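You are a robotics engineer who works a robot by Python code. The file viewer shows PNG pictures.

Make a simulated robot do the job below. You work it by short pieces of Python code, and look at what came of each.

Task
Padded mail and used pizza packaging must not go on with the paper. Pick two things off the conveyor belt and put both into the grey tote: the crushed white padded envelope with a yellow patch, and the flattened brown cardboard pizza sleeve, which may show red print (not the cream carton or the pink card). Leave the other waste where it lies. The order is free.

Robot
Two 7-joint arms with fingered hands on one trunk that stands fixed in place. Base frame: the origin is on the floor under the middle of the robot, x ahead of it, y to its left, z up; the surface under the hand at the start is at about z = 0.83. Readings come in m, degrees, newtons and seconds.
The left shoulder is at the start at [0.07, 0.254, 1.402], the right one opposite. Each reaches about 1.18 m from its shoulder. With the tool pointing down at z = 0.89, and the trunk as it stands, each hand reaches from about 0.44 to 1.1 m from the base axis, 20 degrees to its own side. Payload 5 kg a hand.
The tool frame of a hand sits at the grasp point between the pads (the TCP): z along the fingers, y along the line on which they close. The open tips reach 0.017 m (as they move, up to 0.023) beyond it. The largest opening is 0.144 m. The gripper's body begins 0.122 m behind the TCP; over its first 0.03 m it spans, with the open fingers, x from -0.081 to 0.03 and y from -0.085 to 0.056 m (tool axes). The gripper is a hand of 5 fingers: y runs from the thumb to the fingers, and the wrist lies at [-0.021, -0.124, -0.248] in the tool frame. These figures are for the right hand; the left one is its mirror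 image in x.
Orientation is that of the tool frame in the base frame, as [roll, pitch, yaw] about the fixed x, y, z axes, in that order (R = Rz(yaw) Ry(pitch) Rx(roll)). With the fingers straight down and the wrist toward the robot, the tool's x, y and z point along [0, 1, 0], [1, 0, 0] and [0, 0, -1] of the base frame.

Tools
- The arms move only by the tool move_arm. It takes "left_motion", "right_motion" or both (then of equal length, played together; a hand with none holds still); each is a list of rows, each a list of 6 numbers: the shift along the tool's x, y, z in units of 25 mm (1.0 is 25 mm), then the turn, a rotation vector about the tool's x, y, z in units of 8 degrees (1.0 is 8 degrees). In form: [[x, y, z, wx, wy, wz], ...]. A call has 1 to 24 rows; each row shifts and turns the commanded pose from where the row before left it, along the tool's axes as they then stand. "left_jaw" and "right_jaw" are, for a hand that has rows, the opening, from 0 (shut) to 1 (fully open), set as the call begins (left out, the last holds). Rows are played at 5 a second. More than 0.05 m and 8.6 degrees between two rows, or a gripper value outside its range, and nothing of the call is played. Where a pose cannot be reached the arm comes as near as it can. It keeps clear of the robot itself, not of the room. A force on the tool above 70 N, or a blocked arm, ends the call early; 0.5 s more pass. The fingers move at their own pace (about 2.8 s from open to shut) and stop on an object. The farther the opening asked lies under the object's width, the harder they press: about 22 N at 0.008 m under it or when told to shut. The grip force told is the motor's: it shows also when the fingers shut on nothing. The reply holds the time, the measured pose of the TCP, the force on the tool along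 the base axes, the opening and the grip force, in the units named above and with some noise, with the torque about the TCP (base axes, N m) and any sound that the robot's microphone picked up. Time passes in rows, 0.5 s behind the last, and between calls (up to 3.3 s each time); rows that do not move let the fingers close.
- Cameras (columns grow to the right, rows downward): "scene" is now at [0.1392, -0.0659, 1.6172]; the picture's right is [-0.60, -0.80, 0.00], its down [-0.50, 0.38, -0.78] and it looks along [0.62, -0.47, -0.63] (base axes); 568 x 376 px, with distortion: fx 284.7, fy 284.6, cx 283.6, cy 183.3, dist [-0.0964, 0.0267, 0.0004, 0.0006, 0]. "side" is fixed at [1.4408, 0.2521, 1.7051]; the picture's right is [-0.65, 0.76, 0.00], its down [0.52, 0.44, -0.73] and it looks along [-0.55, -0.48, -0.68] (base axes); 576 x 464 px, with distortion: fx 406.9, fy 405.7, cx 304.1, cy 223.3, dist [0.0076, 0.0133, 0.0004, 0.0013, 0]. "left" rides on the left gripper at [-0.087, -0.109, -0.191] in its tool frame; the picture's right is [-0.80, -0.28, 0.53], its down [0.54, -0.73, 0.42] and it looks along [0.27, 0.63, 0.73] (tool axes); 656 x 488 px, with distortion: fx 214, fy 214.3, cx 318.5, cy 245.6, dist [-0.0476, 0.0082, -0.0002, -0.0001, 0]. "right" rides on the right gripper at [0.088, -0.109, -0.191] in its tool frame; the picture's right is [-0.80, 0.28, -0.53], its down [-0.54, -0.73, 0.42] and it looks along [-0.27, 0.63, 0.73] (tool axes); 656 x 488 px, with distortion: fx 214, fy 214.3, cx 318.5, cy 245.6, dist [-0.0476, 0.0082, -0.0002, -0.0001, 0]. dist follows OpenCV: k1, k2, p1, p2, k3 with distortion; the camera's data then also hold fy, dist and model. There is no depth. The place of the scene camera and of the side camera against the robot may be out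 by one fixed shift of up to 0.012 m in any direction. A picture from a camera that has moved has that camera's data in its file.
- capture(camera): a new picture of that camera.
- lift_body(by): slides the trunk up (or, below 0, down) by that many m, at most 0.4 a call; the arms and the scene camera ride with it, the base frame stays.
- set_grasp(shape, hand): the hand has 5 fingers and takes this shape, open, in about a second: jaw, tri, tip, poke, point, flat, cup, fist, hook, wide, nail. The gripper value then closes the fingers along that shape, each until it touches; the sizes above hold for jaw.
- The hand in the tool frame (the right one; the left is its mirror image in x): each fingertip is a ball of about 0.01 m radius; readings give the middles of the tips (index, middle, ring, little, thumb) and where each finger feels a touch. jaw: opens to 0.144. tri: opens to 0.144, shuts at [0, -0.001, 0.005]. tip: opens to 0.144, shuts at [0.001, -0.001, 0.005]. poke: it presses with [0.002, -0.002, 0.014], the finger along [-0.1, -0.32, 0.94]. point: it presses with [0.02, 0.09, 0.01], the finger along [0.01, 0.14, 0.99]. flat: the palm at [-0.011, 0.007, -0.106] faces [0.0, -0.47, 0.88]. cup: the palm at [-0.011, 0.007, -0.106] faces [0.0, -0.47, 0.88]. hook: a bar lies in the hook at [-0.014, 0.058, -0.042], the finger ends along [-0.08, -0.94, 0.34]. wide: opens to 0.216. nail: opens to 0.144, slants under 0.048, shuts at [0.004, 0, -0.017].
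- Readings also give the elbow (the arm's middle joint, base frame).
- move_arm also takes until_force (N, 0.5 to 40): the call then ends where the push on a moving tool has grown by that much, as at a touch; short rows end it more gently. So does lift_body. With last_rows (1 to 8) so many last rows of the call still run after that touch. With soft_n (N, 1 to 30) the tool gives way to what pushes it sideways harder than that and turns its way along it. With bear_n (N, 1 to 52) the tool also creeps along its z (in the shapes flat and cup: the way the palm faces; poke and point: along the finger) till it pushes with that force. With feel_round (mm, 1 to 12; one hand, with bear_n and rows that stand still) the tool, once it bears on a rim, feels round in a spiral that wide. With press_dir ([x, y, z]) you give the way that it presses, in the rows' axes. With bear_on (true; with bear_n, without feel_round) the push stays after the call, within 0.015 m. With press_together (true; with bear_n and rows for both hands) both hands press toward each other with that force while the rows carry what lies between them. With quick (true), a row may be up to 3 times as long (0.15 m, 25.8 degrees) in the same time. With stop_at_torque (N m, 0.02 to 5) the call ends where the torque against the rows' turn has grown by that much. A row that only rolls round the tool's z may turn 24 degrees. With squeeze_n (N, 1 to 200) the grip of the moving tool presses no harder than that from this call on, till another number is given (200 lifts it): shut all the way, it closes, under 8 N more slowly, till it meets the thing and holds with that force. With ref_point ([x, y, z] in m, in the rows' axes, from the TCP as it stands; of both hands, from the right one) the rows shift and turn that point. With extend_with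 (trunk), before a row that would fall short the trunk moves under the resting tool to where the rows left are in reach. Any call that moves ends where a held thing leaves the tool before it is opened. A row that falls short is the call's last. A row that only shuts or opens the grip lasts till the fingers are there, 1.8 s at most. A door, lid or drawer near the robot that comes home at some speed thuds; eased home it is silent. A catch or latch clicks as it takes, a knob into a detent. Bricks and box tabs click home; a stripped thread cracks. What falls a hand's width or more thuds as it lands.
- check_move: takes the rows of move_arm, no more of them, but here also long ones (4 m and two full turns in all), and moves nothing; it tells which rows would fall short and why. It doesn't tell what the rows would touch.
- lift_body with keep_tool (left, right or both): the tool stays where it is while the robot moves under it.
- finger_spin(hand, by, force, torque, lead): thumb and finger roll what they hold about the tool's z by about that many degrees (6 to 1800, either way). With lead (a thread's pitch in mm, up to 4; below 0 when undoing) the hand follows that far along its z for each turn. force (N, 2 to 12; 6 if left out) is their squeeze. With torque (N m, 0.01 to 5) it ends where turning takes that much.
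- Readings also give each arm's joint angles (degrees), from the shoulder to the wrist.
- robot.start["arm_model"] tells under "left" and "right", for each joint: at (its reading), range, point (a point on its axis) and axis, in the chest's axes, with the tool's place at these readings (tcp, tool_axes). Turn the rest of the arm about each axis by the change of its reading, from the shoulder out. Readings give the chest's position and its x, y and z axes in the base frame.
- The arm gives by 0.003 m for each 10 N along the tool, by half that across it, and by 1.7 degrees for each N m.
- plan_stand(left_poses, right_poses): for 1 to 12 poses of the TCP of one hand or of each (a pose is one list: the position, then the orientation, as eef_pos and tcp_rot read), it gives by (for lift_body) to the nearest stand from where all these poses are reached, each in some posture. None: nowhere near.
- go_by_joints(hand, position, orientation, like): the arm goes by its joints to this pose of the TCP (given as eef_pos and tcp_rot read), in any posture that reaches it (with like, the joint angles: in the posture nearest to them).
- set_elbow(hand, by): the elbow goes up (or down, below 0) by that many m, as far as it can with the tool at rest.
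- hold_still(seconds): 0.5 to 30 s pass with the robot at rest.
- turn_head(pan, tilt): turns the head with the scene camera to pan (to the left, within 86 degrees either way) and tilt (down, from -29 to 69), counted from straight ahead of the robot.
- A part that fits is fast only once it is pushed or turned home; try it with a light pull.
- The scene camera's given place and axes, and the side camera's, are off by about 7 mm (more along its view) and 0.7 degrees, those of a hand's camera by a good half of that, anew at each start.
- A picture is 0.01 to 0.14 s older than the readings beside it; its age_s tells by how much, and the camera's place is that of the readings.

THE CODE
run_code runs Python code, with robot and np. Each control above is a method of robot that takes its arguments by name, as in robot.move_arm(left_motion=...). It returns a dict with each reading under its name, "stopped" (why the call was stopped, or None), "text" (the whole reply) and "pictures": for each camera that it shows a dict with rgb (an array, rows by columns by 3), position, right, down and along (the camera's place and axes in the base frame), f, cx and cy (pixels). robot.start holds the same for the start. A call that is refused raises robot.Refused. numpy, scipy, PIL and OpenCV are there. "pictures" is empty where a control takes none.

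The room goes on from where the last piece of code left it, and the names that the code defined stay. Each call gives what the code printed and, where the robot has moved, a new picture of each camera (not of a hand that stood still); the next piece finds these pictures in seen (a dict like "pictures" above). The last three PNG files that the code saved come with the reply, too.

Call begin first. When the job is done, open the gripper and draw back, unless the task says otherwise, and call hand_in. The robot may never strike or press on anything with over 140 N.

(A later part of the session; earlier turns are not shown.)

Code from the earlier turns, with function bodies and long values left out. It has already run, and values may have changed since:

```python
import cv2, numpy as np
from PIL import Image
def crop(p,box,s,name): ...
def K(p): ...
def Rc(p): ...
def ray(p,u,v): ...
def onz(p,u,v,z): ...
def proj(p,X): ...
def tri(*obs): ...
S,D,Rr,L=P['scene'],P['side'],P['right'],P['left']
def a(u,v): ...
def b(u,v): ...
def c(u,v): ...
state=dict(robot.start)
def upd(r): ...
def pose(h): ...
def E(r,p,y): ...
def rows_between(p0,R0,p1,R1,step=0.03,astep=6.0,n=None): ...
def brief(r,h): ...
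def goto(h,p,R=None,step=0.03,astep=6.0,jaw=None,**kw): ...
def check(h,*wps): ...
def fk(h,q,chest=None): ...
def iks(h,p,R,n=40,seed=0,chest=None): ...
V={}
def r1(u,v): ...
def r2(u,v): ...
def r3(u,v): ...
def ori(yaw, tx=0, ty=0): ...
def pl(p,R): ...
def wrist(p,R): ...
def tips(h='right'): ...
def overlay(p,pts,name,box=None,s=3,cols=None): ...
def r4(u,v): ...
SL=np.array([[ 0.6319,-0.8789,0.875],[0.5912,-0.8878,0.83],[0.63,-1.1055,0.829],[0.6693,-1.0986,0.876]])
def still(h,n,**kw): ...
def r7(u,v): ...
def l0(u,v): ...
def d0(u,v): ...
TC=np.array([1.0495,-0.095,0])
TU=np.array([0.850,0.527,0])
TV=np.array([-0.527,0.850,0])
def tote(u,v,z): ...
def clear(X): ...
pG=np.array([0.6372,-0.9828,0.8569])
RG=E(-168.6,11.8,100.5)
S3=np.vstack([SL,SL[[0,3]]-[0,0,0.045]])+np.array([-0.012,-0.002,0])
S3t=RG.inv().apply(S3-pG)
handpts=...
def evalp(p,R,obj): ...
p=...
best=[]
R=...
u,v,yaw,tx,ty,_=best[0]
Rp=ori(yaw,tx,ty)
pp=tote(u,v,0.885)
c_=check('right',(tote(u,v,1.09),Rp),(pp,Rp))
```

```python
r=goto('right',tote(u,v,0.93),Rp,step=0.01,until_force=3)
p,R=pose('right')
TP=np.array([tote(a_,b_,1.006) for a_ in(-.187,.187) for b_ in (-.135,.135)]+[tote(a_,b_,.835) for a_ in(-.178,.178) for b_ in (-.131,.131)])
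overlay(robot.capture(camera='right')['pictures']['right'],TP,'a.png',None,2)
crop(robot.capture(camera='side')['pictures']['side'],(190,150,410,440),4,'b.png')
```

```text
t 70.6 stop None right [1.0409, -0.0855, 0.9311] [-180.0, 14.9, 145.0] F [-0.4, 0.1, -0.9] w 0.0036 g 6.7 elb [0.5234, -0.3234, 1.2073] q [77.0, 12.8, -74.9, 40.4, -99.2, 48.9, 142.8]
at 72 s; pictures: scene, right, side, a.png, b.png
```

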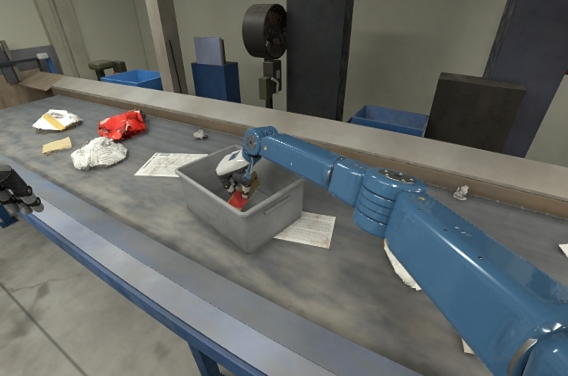

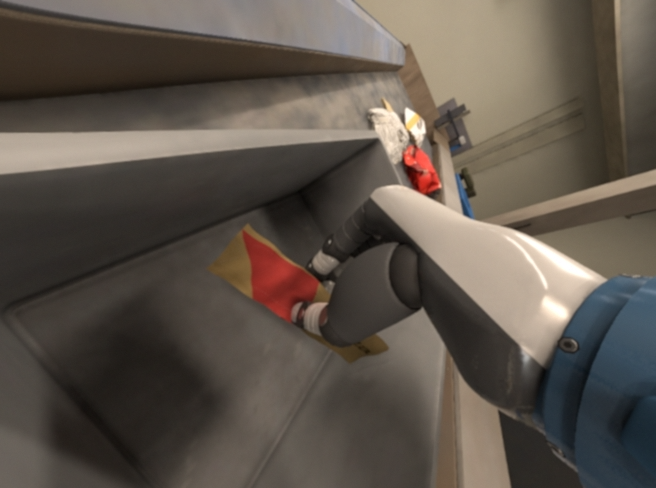

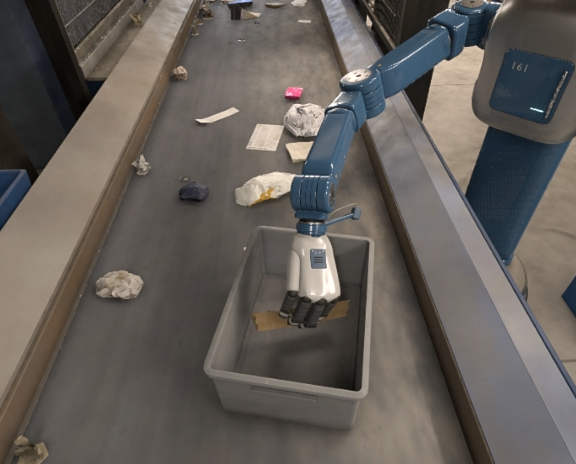

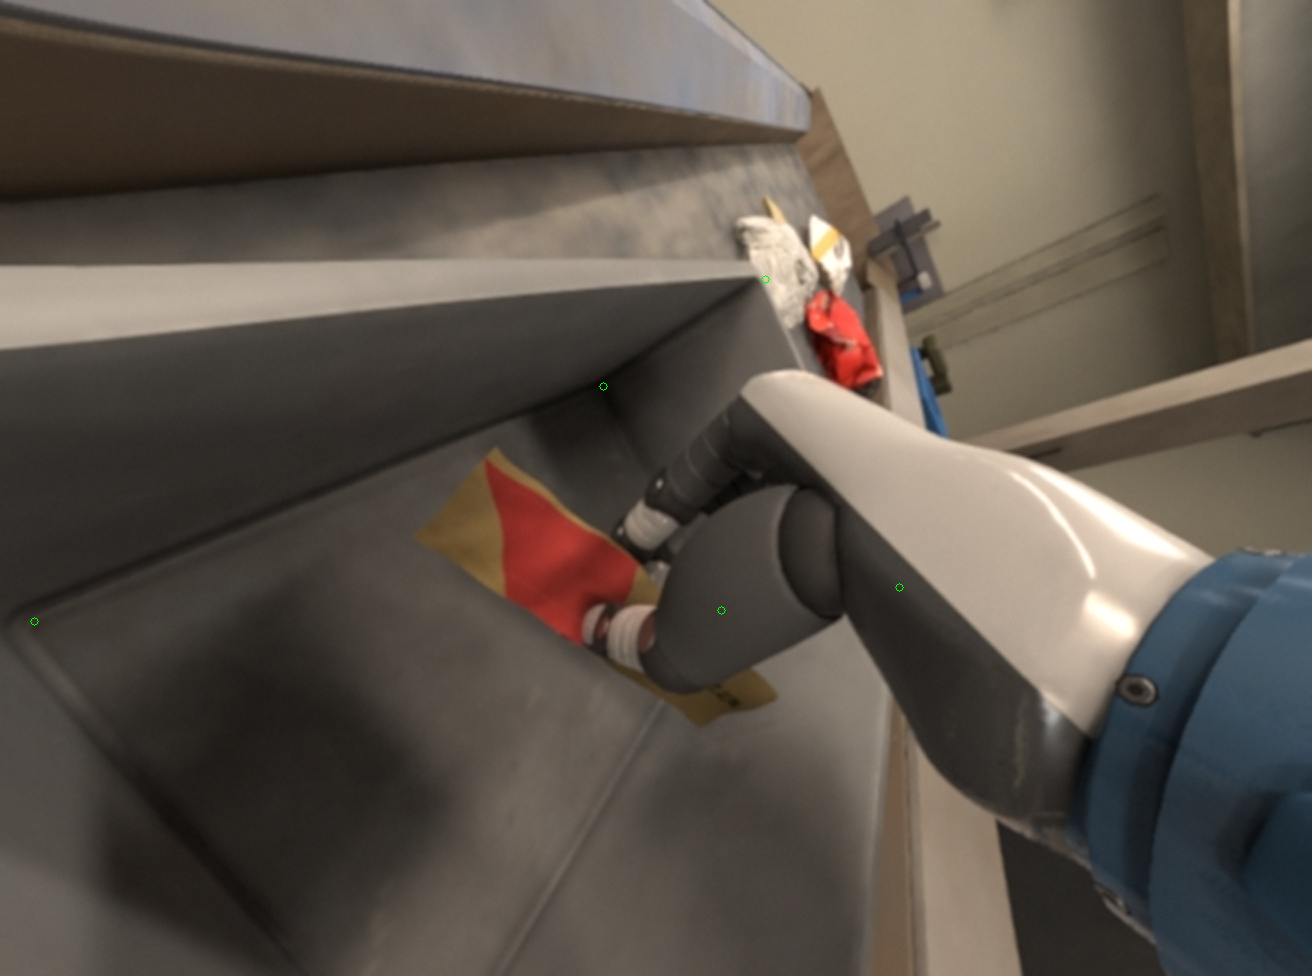

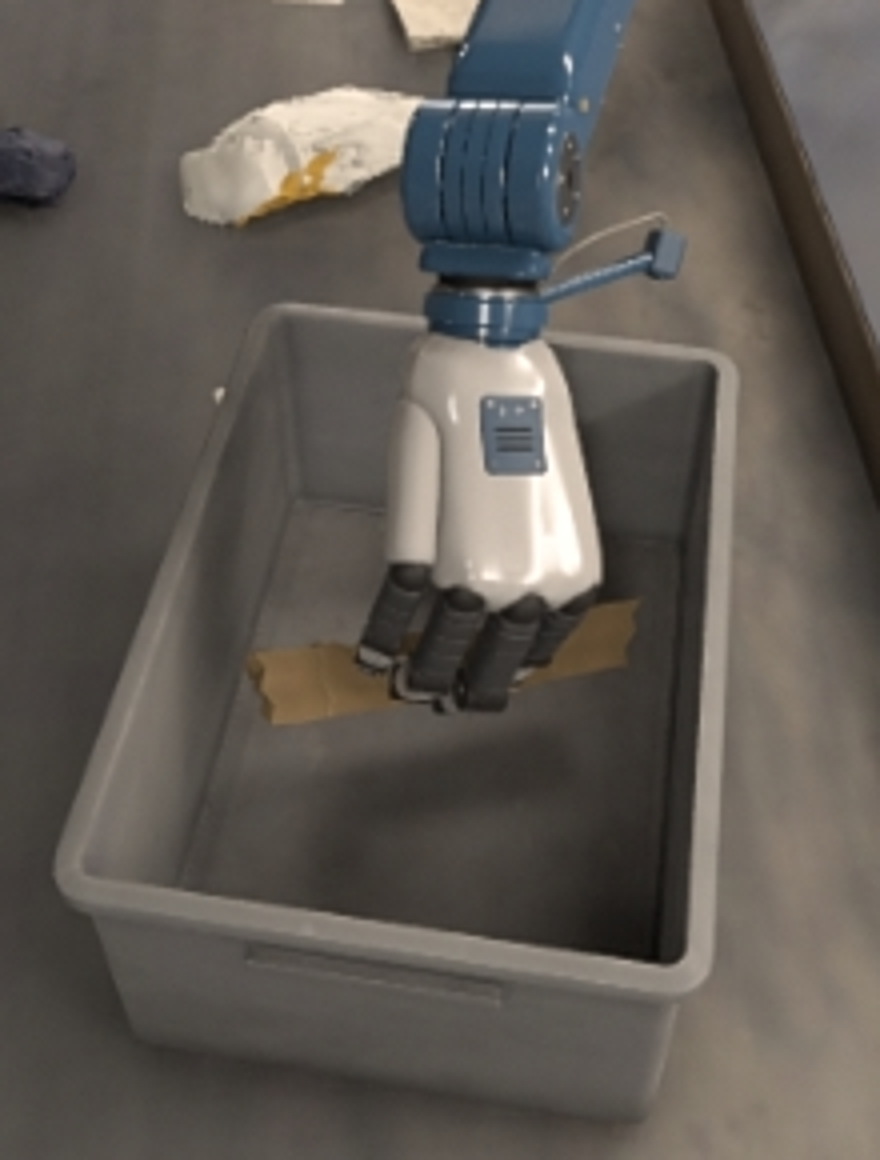

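```python
r=goto('right',tote(u+0.004,v,0.877),Rp,step=0.006,until_force=2.5)
r=still('right',6,right_jaw=0.42)
r=still('right',2)
r=goto('right',tote(u,v,1.10),Rp,step=0.015)
```

```text
t 76.8 stop None right [1.0448, -0.078, 0.8774] [179.8, 15.4, 145.1] F [-0.4, 0.9, 0.8] w 0.0036 g 6.9 elb [0.5241, -0.2943, 1.1824] q [74.2, 8.9, -74.2, 32.9, -98.0, 45.2, 137.3]
t 78.9 stop None right [1.045, -0.0775, 0.8773] [179.9, 15.4, 145.1] F [-1.3, -0.6, -0.5] w 0.0604 g 0.1 elb [0.5208, -0.2906, 1.1847] q [74.2, 8.8, -74.2, 32.7, -98.0, 45.2, 137.2]
touch None mean [0.3, -0.01, 0.02]
t 79.5 stop None right [1.045, -0.0775, 0.8773] [179.9, 15.4, 145.1] F [0.1, 0.9, 0.2] w 0.0604 g 0.1 elb [0.5208, -0.2906, 1.1847] q [74.2, 8.8, -74.2, 32.7, -98.0, 45.2, 137.2]
touch None mean [-0.08, -0.34, 0.13]
t 83.1 stop None right [1.0419, -0.0843, 1.0991] [-179.9, 15.2, 145.2] F [-0.7, -0.1, -0.4] w 0.0605 g 0.1 elb [0.5316, -0.3315, 1.2941] q [87.4, 13.8, -73.5, 43.2, -97.5, 59.5, 146.5]
at 83 s; pictures: scene, right, side
```

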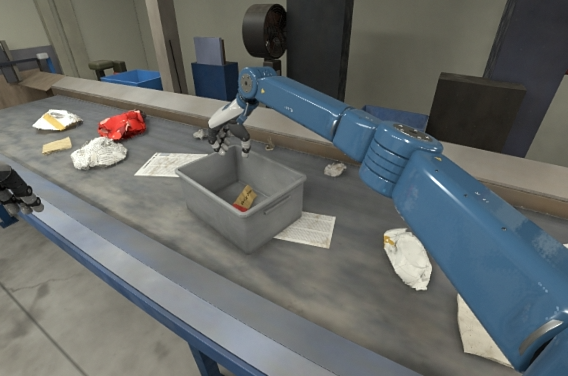

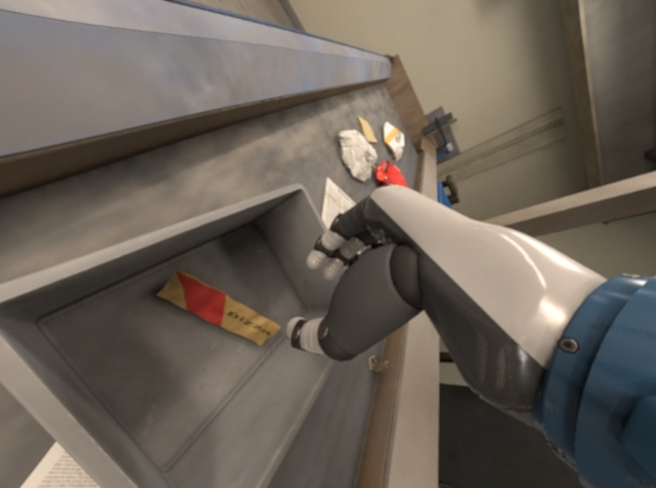

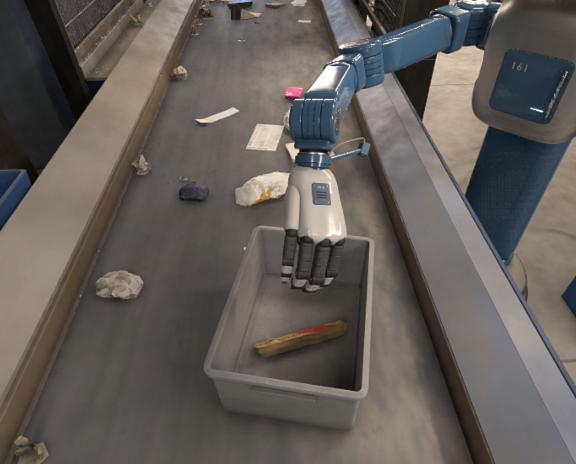

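```python
V['t1']=seen['right']
upd(robot.turn_head(pan=-35,tilt=38))
r=goto('right',[0.80,-0.45,1.10],ori(150,0,-5),step=0.03,astep=4,jaw=1.0)
V['e1']=robot.capture(camera='right')['pictures']['right']
r=goto('right',[0.70,-0.60,1.05],ori(156,0,0),step=0.03,astep=4)
V['e2']=robot.capture(camera='right')['pictures']['right']
Image.fromarray(V['e1']['rgb']).resize((1312,976),Image.BICUBIC).save('a.png')
Image.fromarray(V['e2']['rgb']).resize((1312,976),Image.BICUBIC).save('b.png')
```

```text
t 88.5 stop None right [0.7973, -0.45, 1.0987] [179.9, 4.7, 149.7] F [-0.4, 0.5, -0.1] w 0.1367 g 0.0 elb [0.3139, -0.6521, 1.2623] q [77.5, 61.9, -65.0, 81.7, -76.2, 72.3, 135.3]
t 90.5 stop None right [0.7037, -0.5999, 1.0516] [180.0, -0.1, 155.9] F [-1.1, 0.8, 0.5] w 0.1367 g 0.0 elb [0.2361, -0.691, 1.261] q [70.9, 72.5, -63.6, 75.0, -64.0, 80.5, 113.8]
at 91 s; pictures: scene, right, side, a.png, b.png
```

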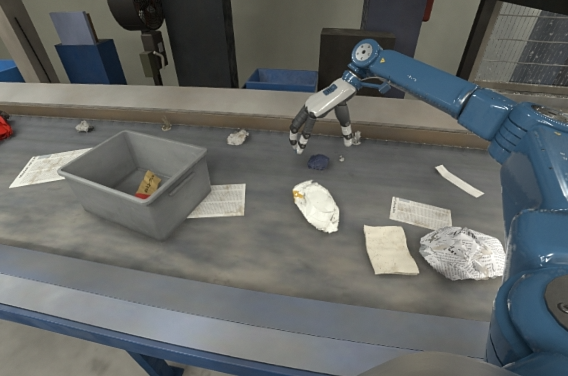

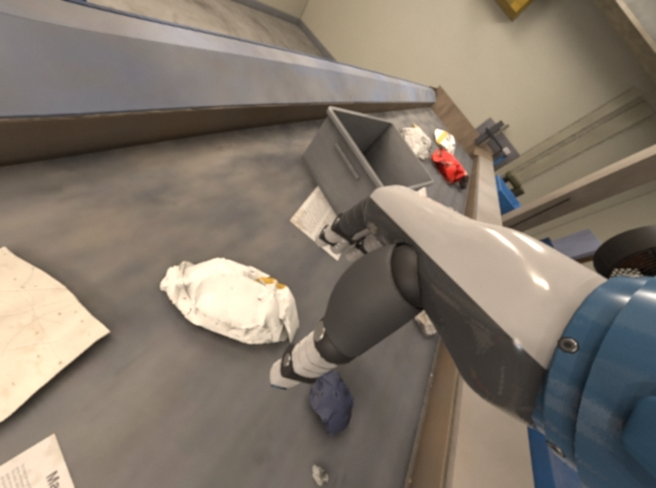

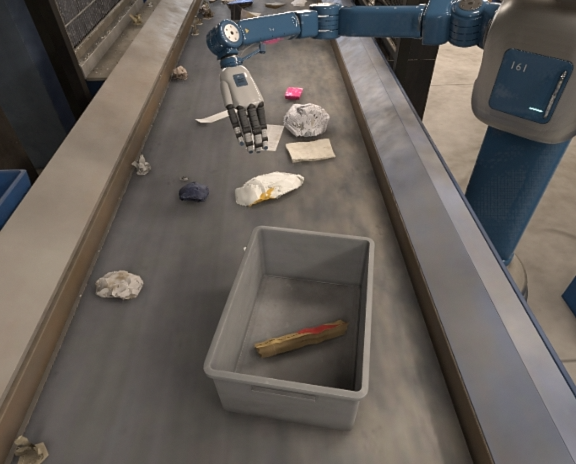

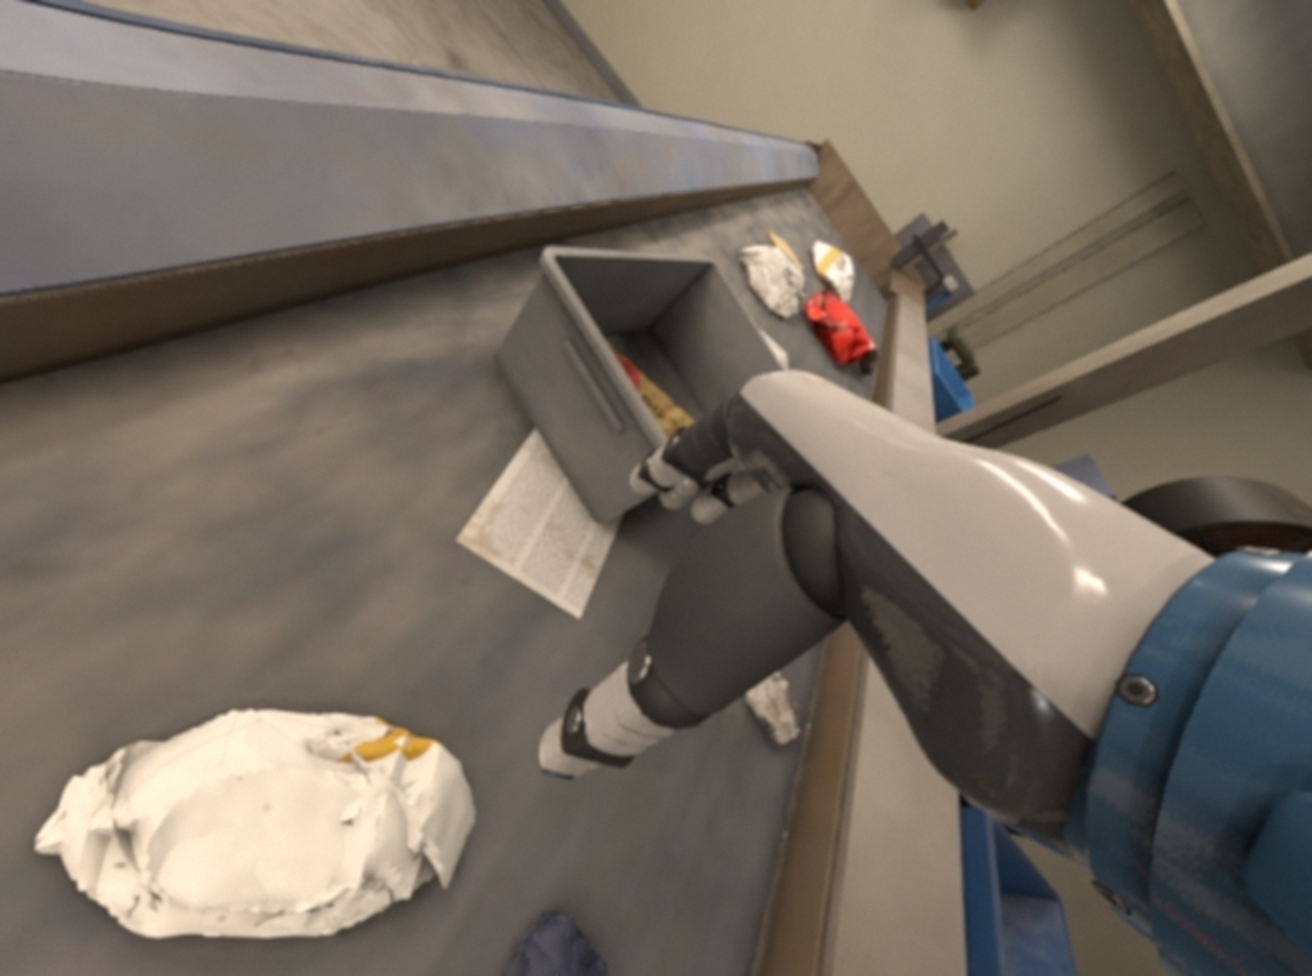

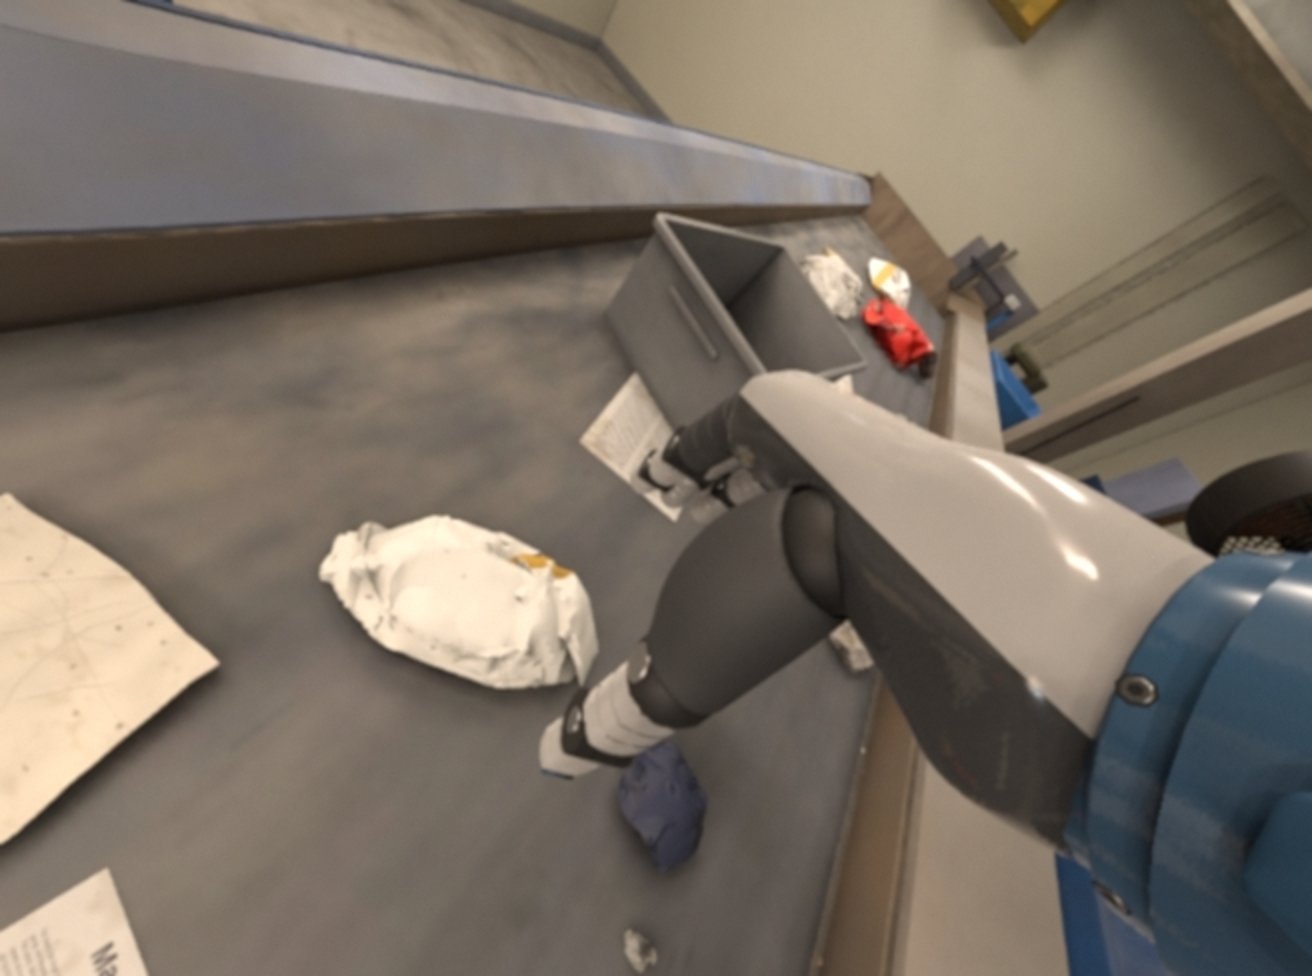

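```python
def envmask(p,seed):
    g=cv2.GaussianBlur(p['rgb'],(3,3),0).astype(int)
    m=((g[...,0]>150)).astype(np.uint8)
    m=cv2.morphologyEx(m,cv2.MORPH_CLOSE,np.ones((3,3),np.uint8))
    n,lab=cv2.connectedComponents(m)
    uv=proj(p,seed)[0];uu=int(np.clip(uv[0],1,m.shape[1]-2));vv=int(np.clip(uv[1],1,m.shape[0]-2))
    k=lab[vv,uu]
    if k==0: return None
    mm=(lab==k).astype(np.uint8)
    cs,_=cv2.findContours(mm,cv2.RETR_EXTERNAL,cv2.CHAIN_APPROX_NONE)
    out=np.zeros_like(mm);cv2.fillPoly(out,[cv2.convexHull(max(cs,key=len))],1);return out
def hull(views,ctr):
    gx,gy,gz=np.meshgrid(np.arange(-.16,.16,.003)+ctr[0],np.arange(-.13,.13,.003)+ctr[1],np.arange(0.829,0.93,.003),indexing='ij')
    X=np.c_[gx.ravel(),gy.ravel(),gz.ravel()]
    for p in views:
        m=envmask(p,ctr)
        if m is None: print('skip');continue
        uv=proj(p,X).round().astype(int);ins=(uv[:,0]>=0)&(uv[:,0]<m.shape[1])&(uv[:,1]>=0)&(uv[:,1]<m.shape[0])
        keep=np.ones(len(X),bool);keep[ins]=m[uv[ins,1],uv[ins,0]]>0;X=X[keep];print(m.sum(),len(X))
    return X
X=hull([V[k] for k in('r0','r1','r2','r3','r4','e1','e2')],np.array([0.67,-0.57,0.86]))
c0=X.mean(0);w,vv=np.linalg.eigh(np.cov((X-c0)[:,:2].T));ax=vv[:,1]*np.sign(vv[0,1]);print(c0,ax,np.degrees(np.arctan2(ax[1],ax[0])),X[:,2].max())
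nr=np.array([-ax[1],ax[0]]);A=(X-c0)[:,:2]@ax;B=(X-c0)[:,:2]@nr
print(A.min(),A.max())
for a0 in np.arange(-.12,.121,.02):
    s=np.abs(A-a0)<.004
    if s.sum(): print(round(a0,2),'top',X[s,2].max().round(3),[ (round(z,3),B[s&(np.abs(X[:,2]-z)<.002)].min().round(3).item(),B[s&(np.abs(X[:,2]-z)<.002)].max().round(3).item()) for z in (0.835,0.847,0.859,0.871) if (s&(np.abs(X[:,2]-z)<.002)).any()])
def e1(u,v): return (V['e1'],u/2-.5,v/2-.5)
def e2(u,v): return (V['e2'],u/2-.5,v/2-.5)
print('dot',tri(e1(267,807),e2(464,576)),'tip',tri(e1(36,848),e2(320,575)),'tip2',tri(e1(446,889),e2(582,686)),'dent',tri(e1(349,817),e2(520,607)))
```

```text
3501 93157
8263 76139
10376 72989
11989 72973
19180 72163
19675 64359
8654 62629
[ 0.6624 -0.5616  0.8671] [ 0.9648 -0.2631] -15.25478009266972 0.928
-0.12084612403336659 0.13385153098890168
-0.12 top 0.862 [(0.835, -0.017, 0.021), (0.847, -0.014, 0.018), (0.859, -0.004, 0.008)]
-0.1 top 0.928 [(0.835, -0.024, 0.038), (0.847, -0.027, 0.036), (0.859, -0.021, 0.029), (0.871, -0.021, 0.022)]
-0.08 top 0.928 [(0.835, -0.034, 0.053), (0.847, -0.038, 0.047), (0.859, -0.037, 0.044), (0.871, -0.034, 0.034)]
-0.06 top 0.928 [(0.835, -0.042, 0.062), (0.847, -0.048, 0.062), (0.859, -0.05, 0.055), (0.871, -0.044, 0.049)]
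-0.04 top 0.928 [(0.835, -0.045, 0.067), (0.847, -0.052, 0.066), (0.859, -0.054, 0.061), (0.871, -0.051, 0.054)]
-0.02 top 0.928 [(0.835, -0.046, 0.066), (0.847, -0.053, 0.066), (0.859, -0.053, 0.063), (0.871, -0.053, 0.056)]
0.0 top 0.928 [(0.835, -0.048, 0.069), (0.847, -0.054, 0.069), (0.859, -0.057, 0.062), (0.871, -0.056, 0.059)]
0.02 top 0.928 [(0.835, -0.049, 0.068), (0.847, -0.054, 0.07), (0.859, -0.058, 0.063), (0.871, -0.057, 0.052)]
0.04 top 0.928 [(0.835, -0.046, 0.069), (0.847, -0.056, 0.067), (0.859, -0.058, 0.061), (0.871, -0.056, 0.052)]
0.06 top 0.928 [(0.835, -0.044, 0.062), (0.847, -0.053, 0.063), (0.859, -0.052, 0.058), (0.871, -0.05, 0.047)]
0.08 top 0.913 [(0.835, -0.039, 0.058), (0.847, -0.044, 0.058), (0.859, -0.044, 0.053), (0.871, -0.042, 0.042)]
0.1 top 0.889 [(0.835, -0.033, 0.048), (0.847, -0.036, 0.048), (0.859, -0.036, 0.039), (0.871, -0.032, 0.026)]
0.12 top 0.859 [(0.835, -0.018, 0.031), (0.847, -0.025, 0.019), (0.859, -0.009, -0.003)]
dot (array([ 0.6477, -0.5486,  0.8656]), [0.0007, 0.0007]) tip (array([ 0.541 , -0.548 ,  0.8233]), [0.0009, 0.0009]) tip2 (array([ 0.7681, -0.6367,  0.8464]), [0.0009, 0.0009]) dent (array([ 0.6988, -0.5687,  0.8581]), [0.0031, 0.0031])
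at 91 s; pictures: none, as the robot has not moved
```

```python
r=upd(robot.set_grasp(shape='wide',hand='right'));brief(r,'right');print(np.array(state['right_fingertips']))
Re=ori(165,0,-3)
pe=np.array([0.665,-0.556,0.846])
c_=check('right',(pe+[0,0,0.08],Re),(pe,Re))
r=goto('right',pe+[0,0,0.085],Re,step=0.015,astep=3,jaw=0.76,squeeze_n=12)
r=still('right',3)
print(np.array(state['right_fingertips']));print(tips())
EO=np.array([[*(c0[:2]+a_*ax+b_*nr),0.847] for a_,b_ in [(-.12,0),(.13,0),(0,-.054),(0,.069),(.04,-.056),(.04,.067),(-.04,-.052),(-.04,.066),(.08,-.044),(.08,.058),(-.08,-.038),(-.08,.047)]])
V['e3']=robot.capture(camera='right')['pictures']['right']
overlay(V['e3'],np.vstack([EO,tips()]),'a.png',(120,150,460,440),4)
```

```text
t 93.6 stop None right [0.7037, -0.5995, 1.0521] [-179.9, -0.2, 156.0] F [-0.1, -0.3, -0.1] w 0.2141 g 0.2 elb [0.2403, -0.6903, 1.2606] q [71.0, 72.5, -63.7, 75.0, -64.1, 80.6, 113.9]
[[ 0.0091  0.1166 -0.024 ]
 [-0.0155  0.1148 -0.0213]
 [-0.039   0.1182 -0.0283]
 [-0.0639  0.1077 -0.0503]
 [-0.0002 -0.1194 -0.0219]]
every row is in reach
right fingertips at the last pose, as now bent (base frame): [[0.684, -0.44, 0.868], [0.706, -0.448, 0.867], [0.73, -0.451, 0.875], [0.75, -0.467, 0.899], [0.633, -0.67, 0.867]]
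t 96.0 stop None right [0.6624, -0.5548, 0.9296] [179.8, 3.2, 165.0] F [-0.1, 1.2, -0.4] w 0.1657 g 0.1 elb [0.2063, -0.6994, 1.2376] q [58.7, 75.6, -65.8, 84.5, -61.3, 68.3, 102.5]
t 96.6 stop None right [0.6621, -0.5529, 0.9296] [179.8, 3.1, 164.9] F [0.2, -0.2, -0.2] w 0.1657 g 0.1 elb [0.2063, -0.6994, 1.2376] q [58.7, 75.6, -65.7, 84.5, -61.2, 68.4, 102.5]
touch None mean [-0.46, 0.26, 0.03]
[[ 0.0078  0.0904 -0.0021]
 [-0.014   0.0924 -0.0005]
 [-0.0393  0.0926 -0.0061]
 [-0.0611  0.0912 -0.0335]
 [-0.0006 -0.0928 -0.003 ]]
[[ 0.678  -0.4636  0.9316]
 [ 0.6996 -0.4673  0.9312]
 [ 0.7238 -0.4737  0.9381]
 [ 0.743  -0.4804  0.9667]
 [ 0.6384 -0.6426  0.9323]]
at 97 s; pictures: scene, right, side, a.png
```

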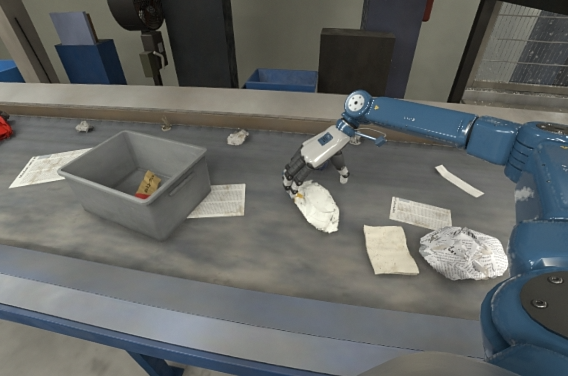

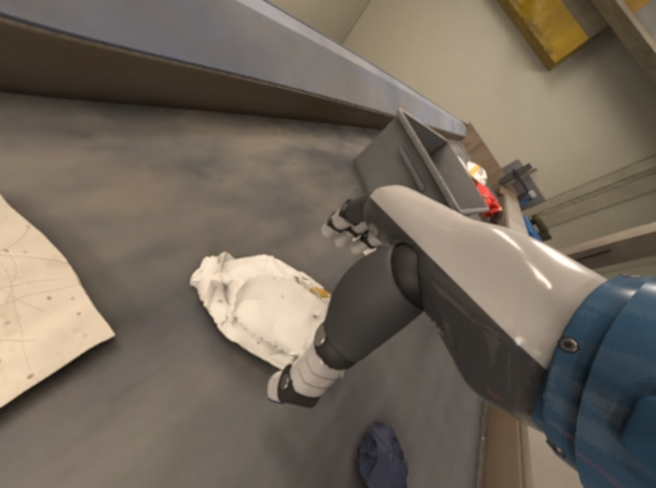

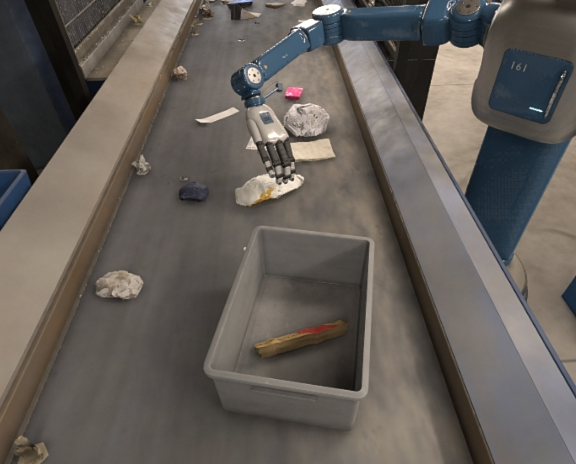

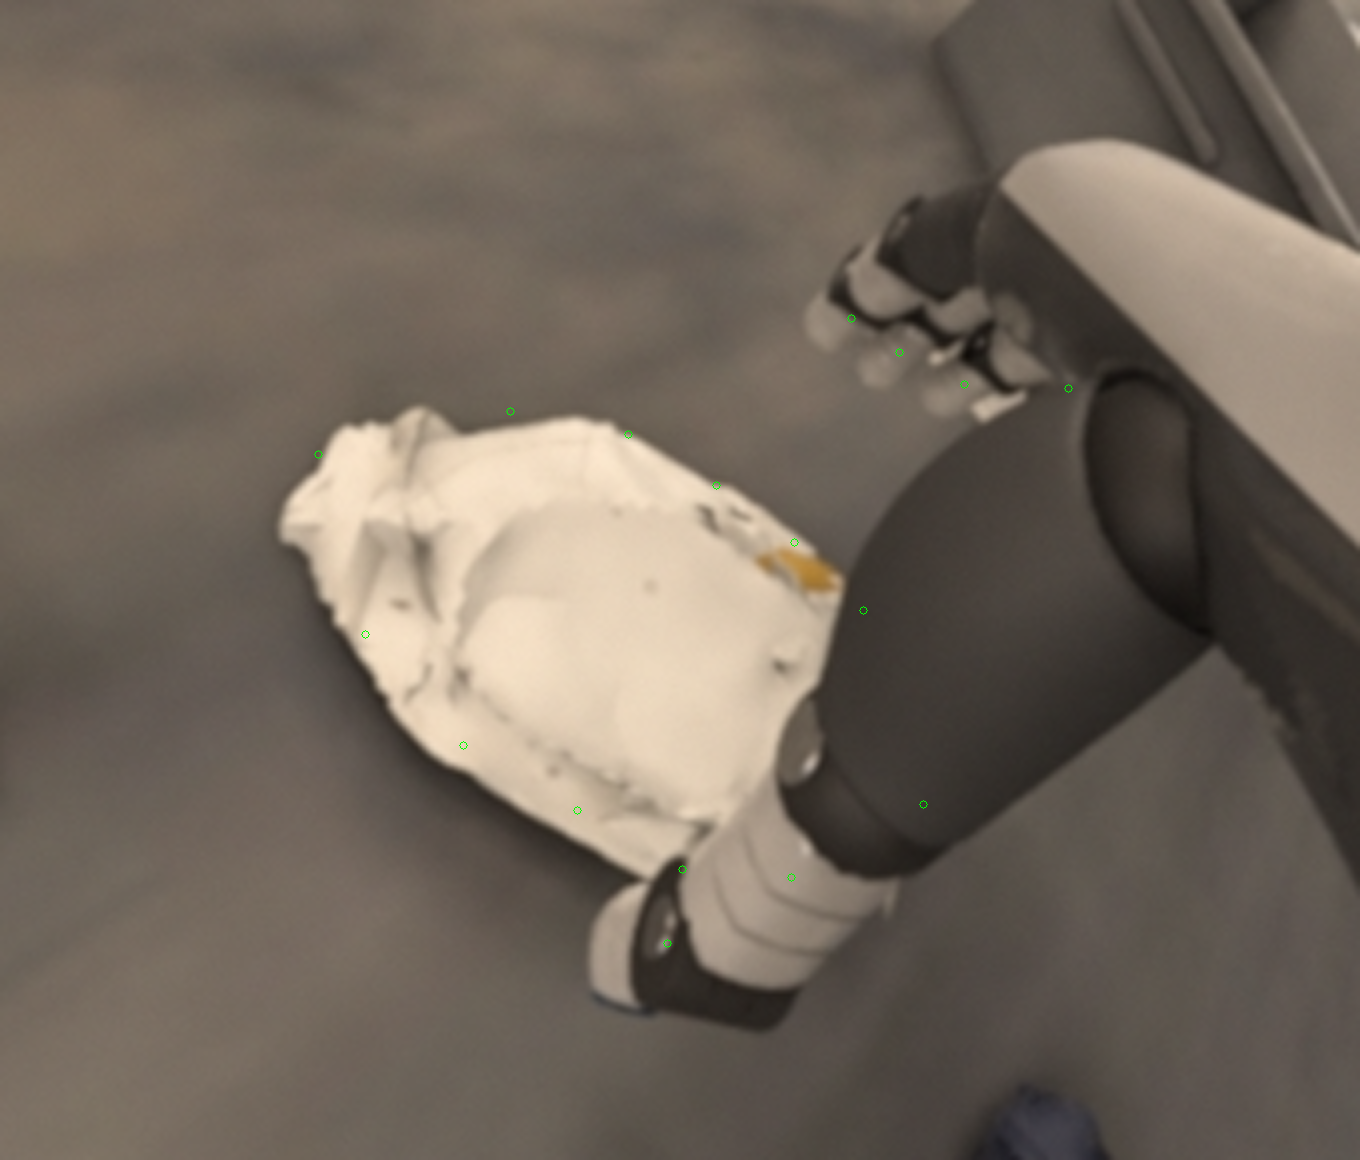

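```python
r=goto('right',[0.662,-0.558,0.850],Re,step=0.006,until_force=2.5)
print(r.get('right_touch'));print(tips())
overlay(robot.capture(camera='right')['pictures']['right'],np.vstack([EO,tips()]),'a.png',(120,130,460,440),3)
crop(robot.capture(camera='side')['pictures']['side'],(210,120,330,225),8,'b.png')
```

```text
t 100.5 stop None right [0.6626, -0.5596, 0.8494] [179.8, 3.1, 164.9] F [0.2, 0.3, 0.6] w 0.1657 g 0.1 elb [0.2154, -0.6902, 1.2164] q [54.1, 72.9, -68.5, 79.8, -59.7, 63.2, 95.9]
None
[[ 0.6785 -0.4703  0.8514]
 [ 0.7001 -0.474   0.851 ]
 [ 0.7243 -0.4804  0.8579]
 [ 0.7435 -0.4871  0.8865]
 [ 0.6389 -0.6493  0.8521]]
at 101 s; pictures: scene, right, side, a.png, b.png
```

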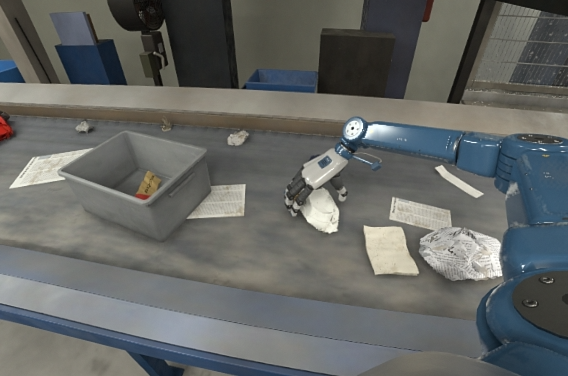

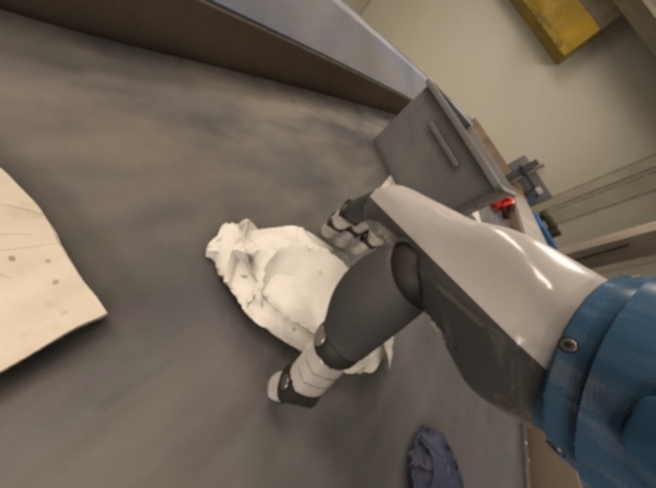

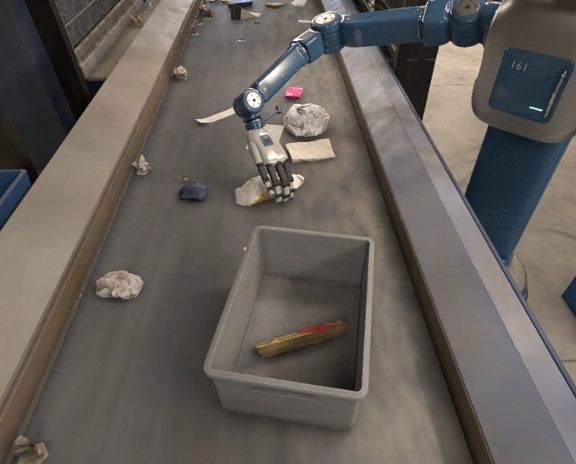

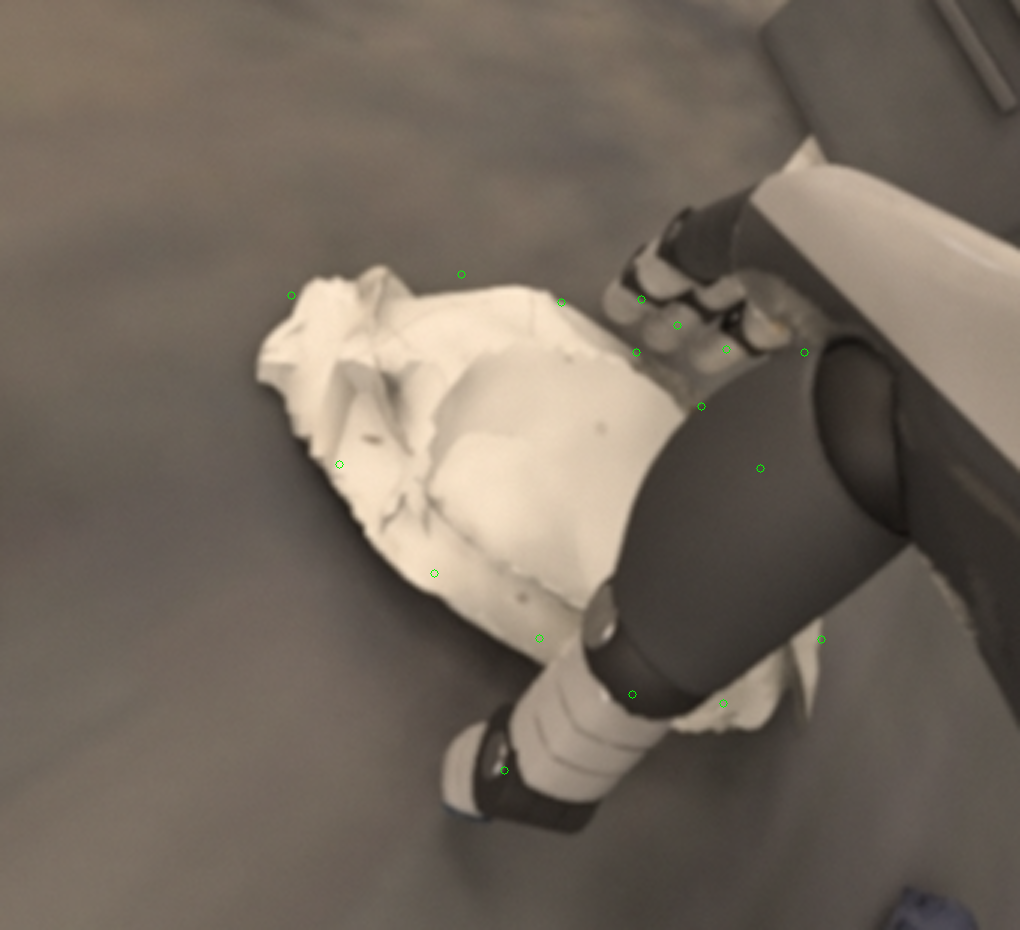

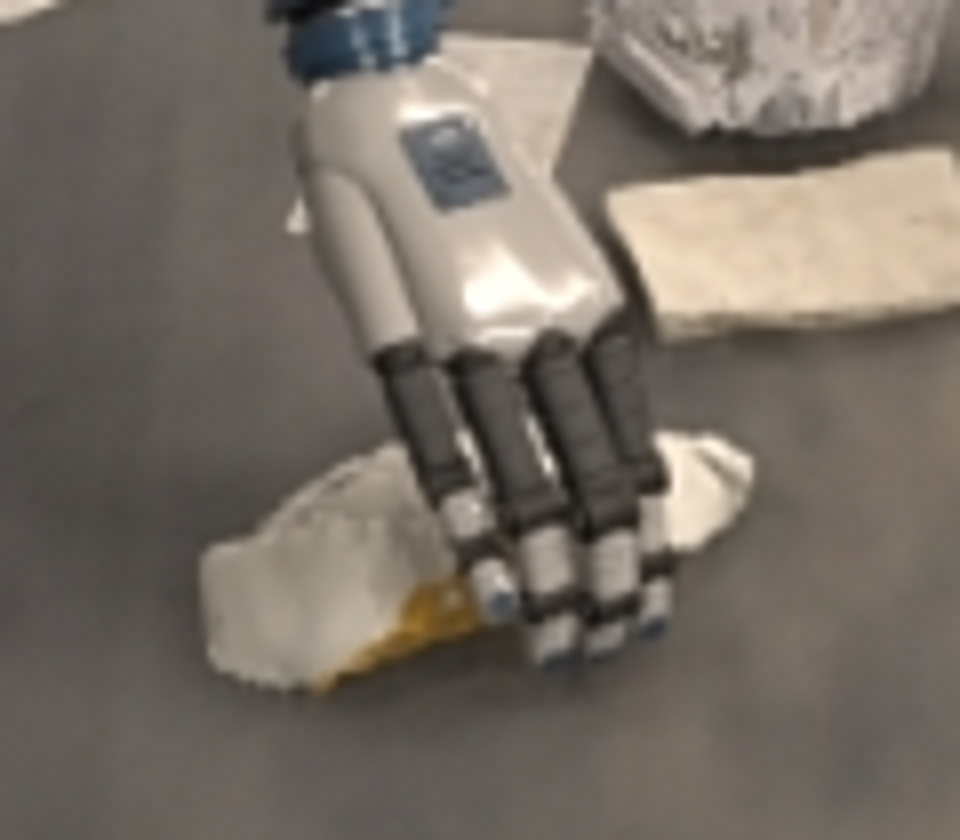

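```python
r=still('right',8,right_jaw=0.0,squeeze_n=10)
r=still('right',3)
print(np.array(state['right_fingertips']))
V['e4']=robot.capture(camera='right')['pictures']['right']
p,R=pose('right');pE,RE=p,R
if r['right_gripper_width']>0.06:
    r=goto('right',p+[0,0,0.04],R,step=0.005)
    r=still('right',3)
V['e5']=robot.capture(camera='right')['pictures']['right']
Image.fromarray(np.hstack([V['e4']['rgb'][170:430,160:440],V['e5']['rgb'][170:430,160:440]])).resize((1400,650),Image.BICUBIC).save('a.png')
crop(robot.capture(camera='side')['pictures']['side'],(210,110,330,225),8,'b.png')
```

```text
t 104.1 stop None right [0.6626, -0.5597, 0.8494] [179.8, 3.1, 164.9] F [0.3, -0.4, -0.4] w 0.0733 g 0.1 elb [0.2129, -0.6929, 1.2182] q [54.1, 72.9, -68.5, 79.8, -59.7, 63.2, 95.9]
touch None mean [0.04, -0.22, -0.04]
t 105.3 stop None right [0.6626, -0.5597, 0.8494] [179.8, 3.1, 164.9] F [0.3, -1.2, -0.1] w 0.0279 g 0.1 elb [0.2129, -0.6929, 1.2182] q [54.1, 72.9, -68.5, 79.8, -59.7, 63.2, 95.9]
touch None mean [-0.2, -0.13, 0.0]
[[ 0.009   0.0201  0.0062]
 [-0.016   0.0167  0.0061]
 [-0.039   0.0197 -0.0006]
 [-0.0612  0.0253 -0.0164]
 [-0.0006 -0.0328  0.0048]]
at 106 s; pictures: scene, right, side, a.png, b.png
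```

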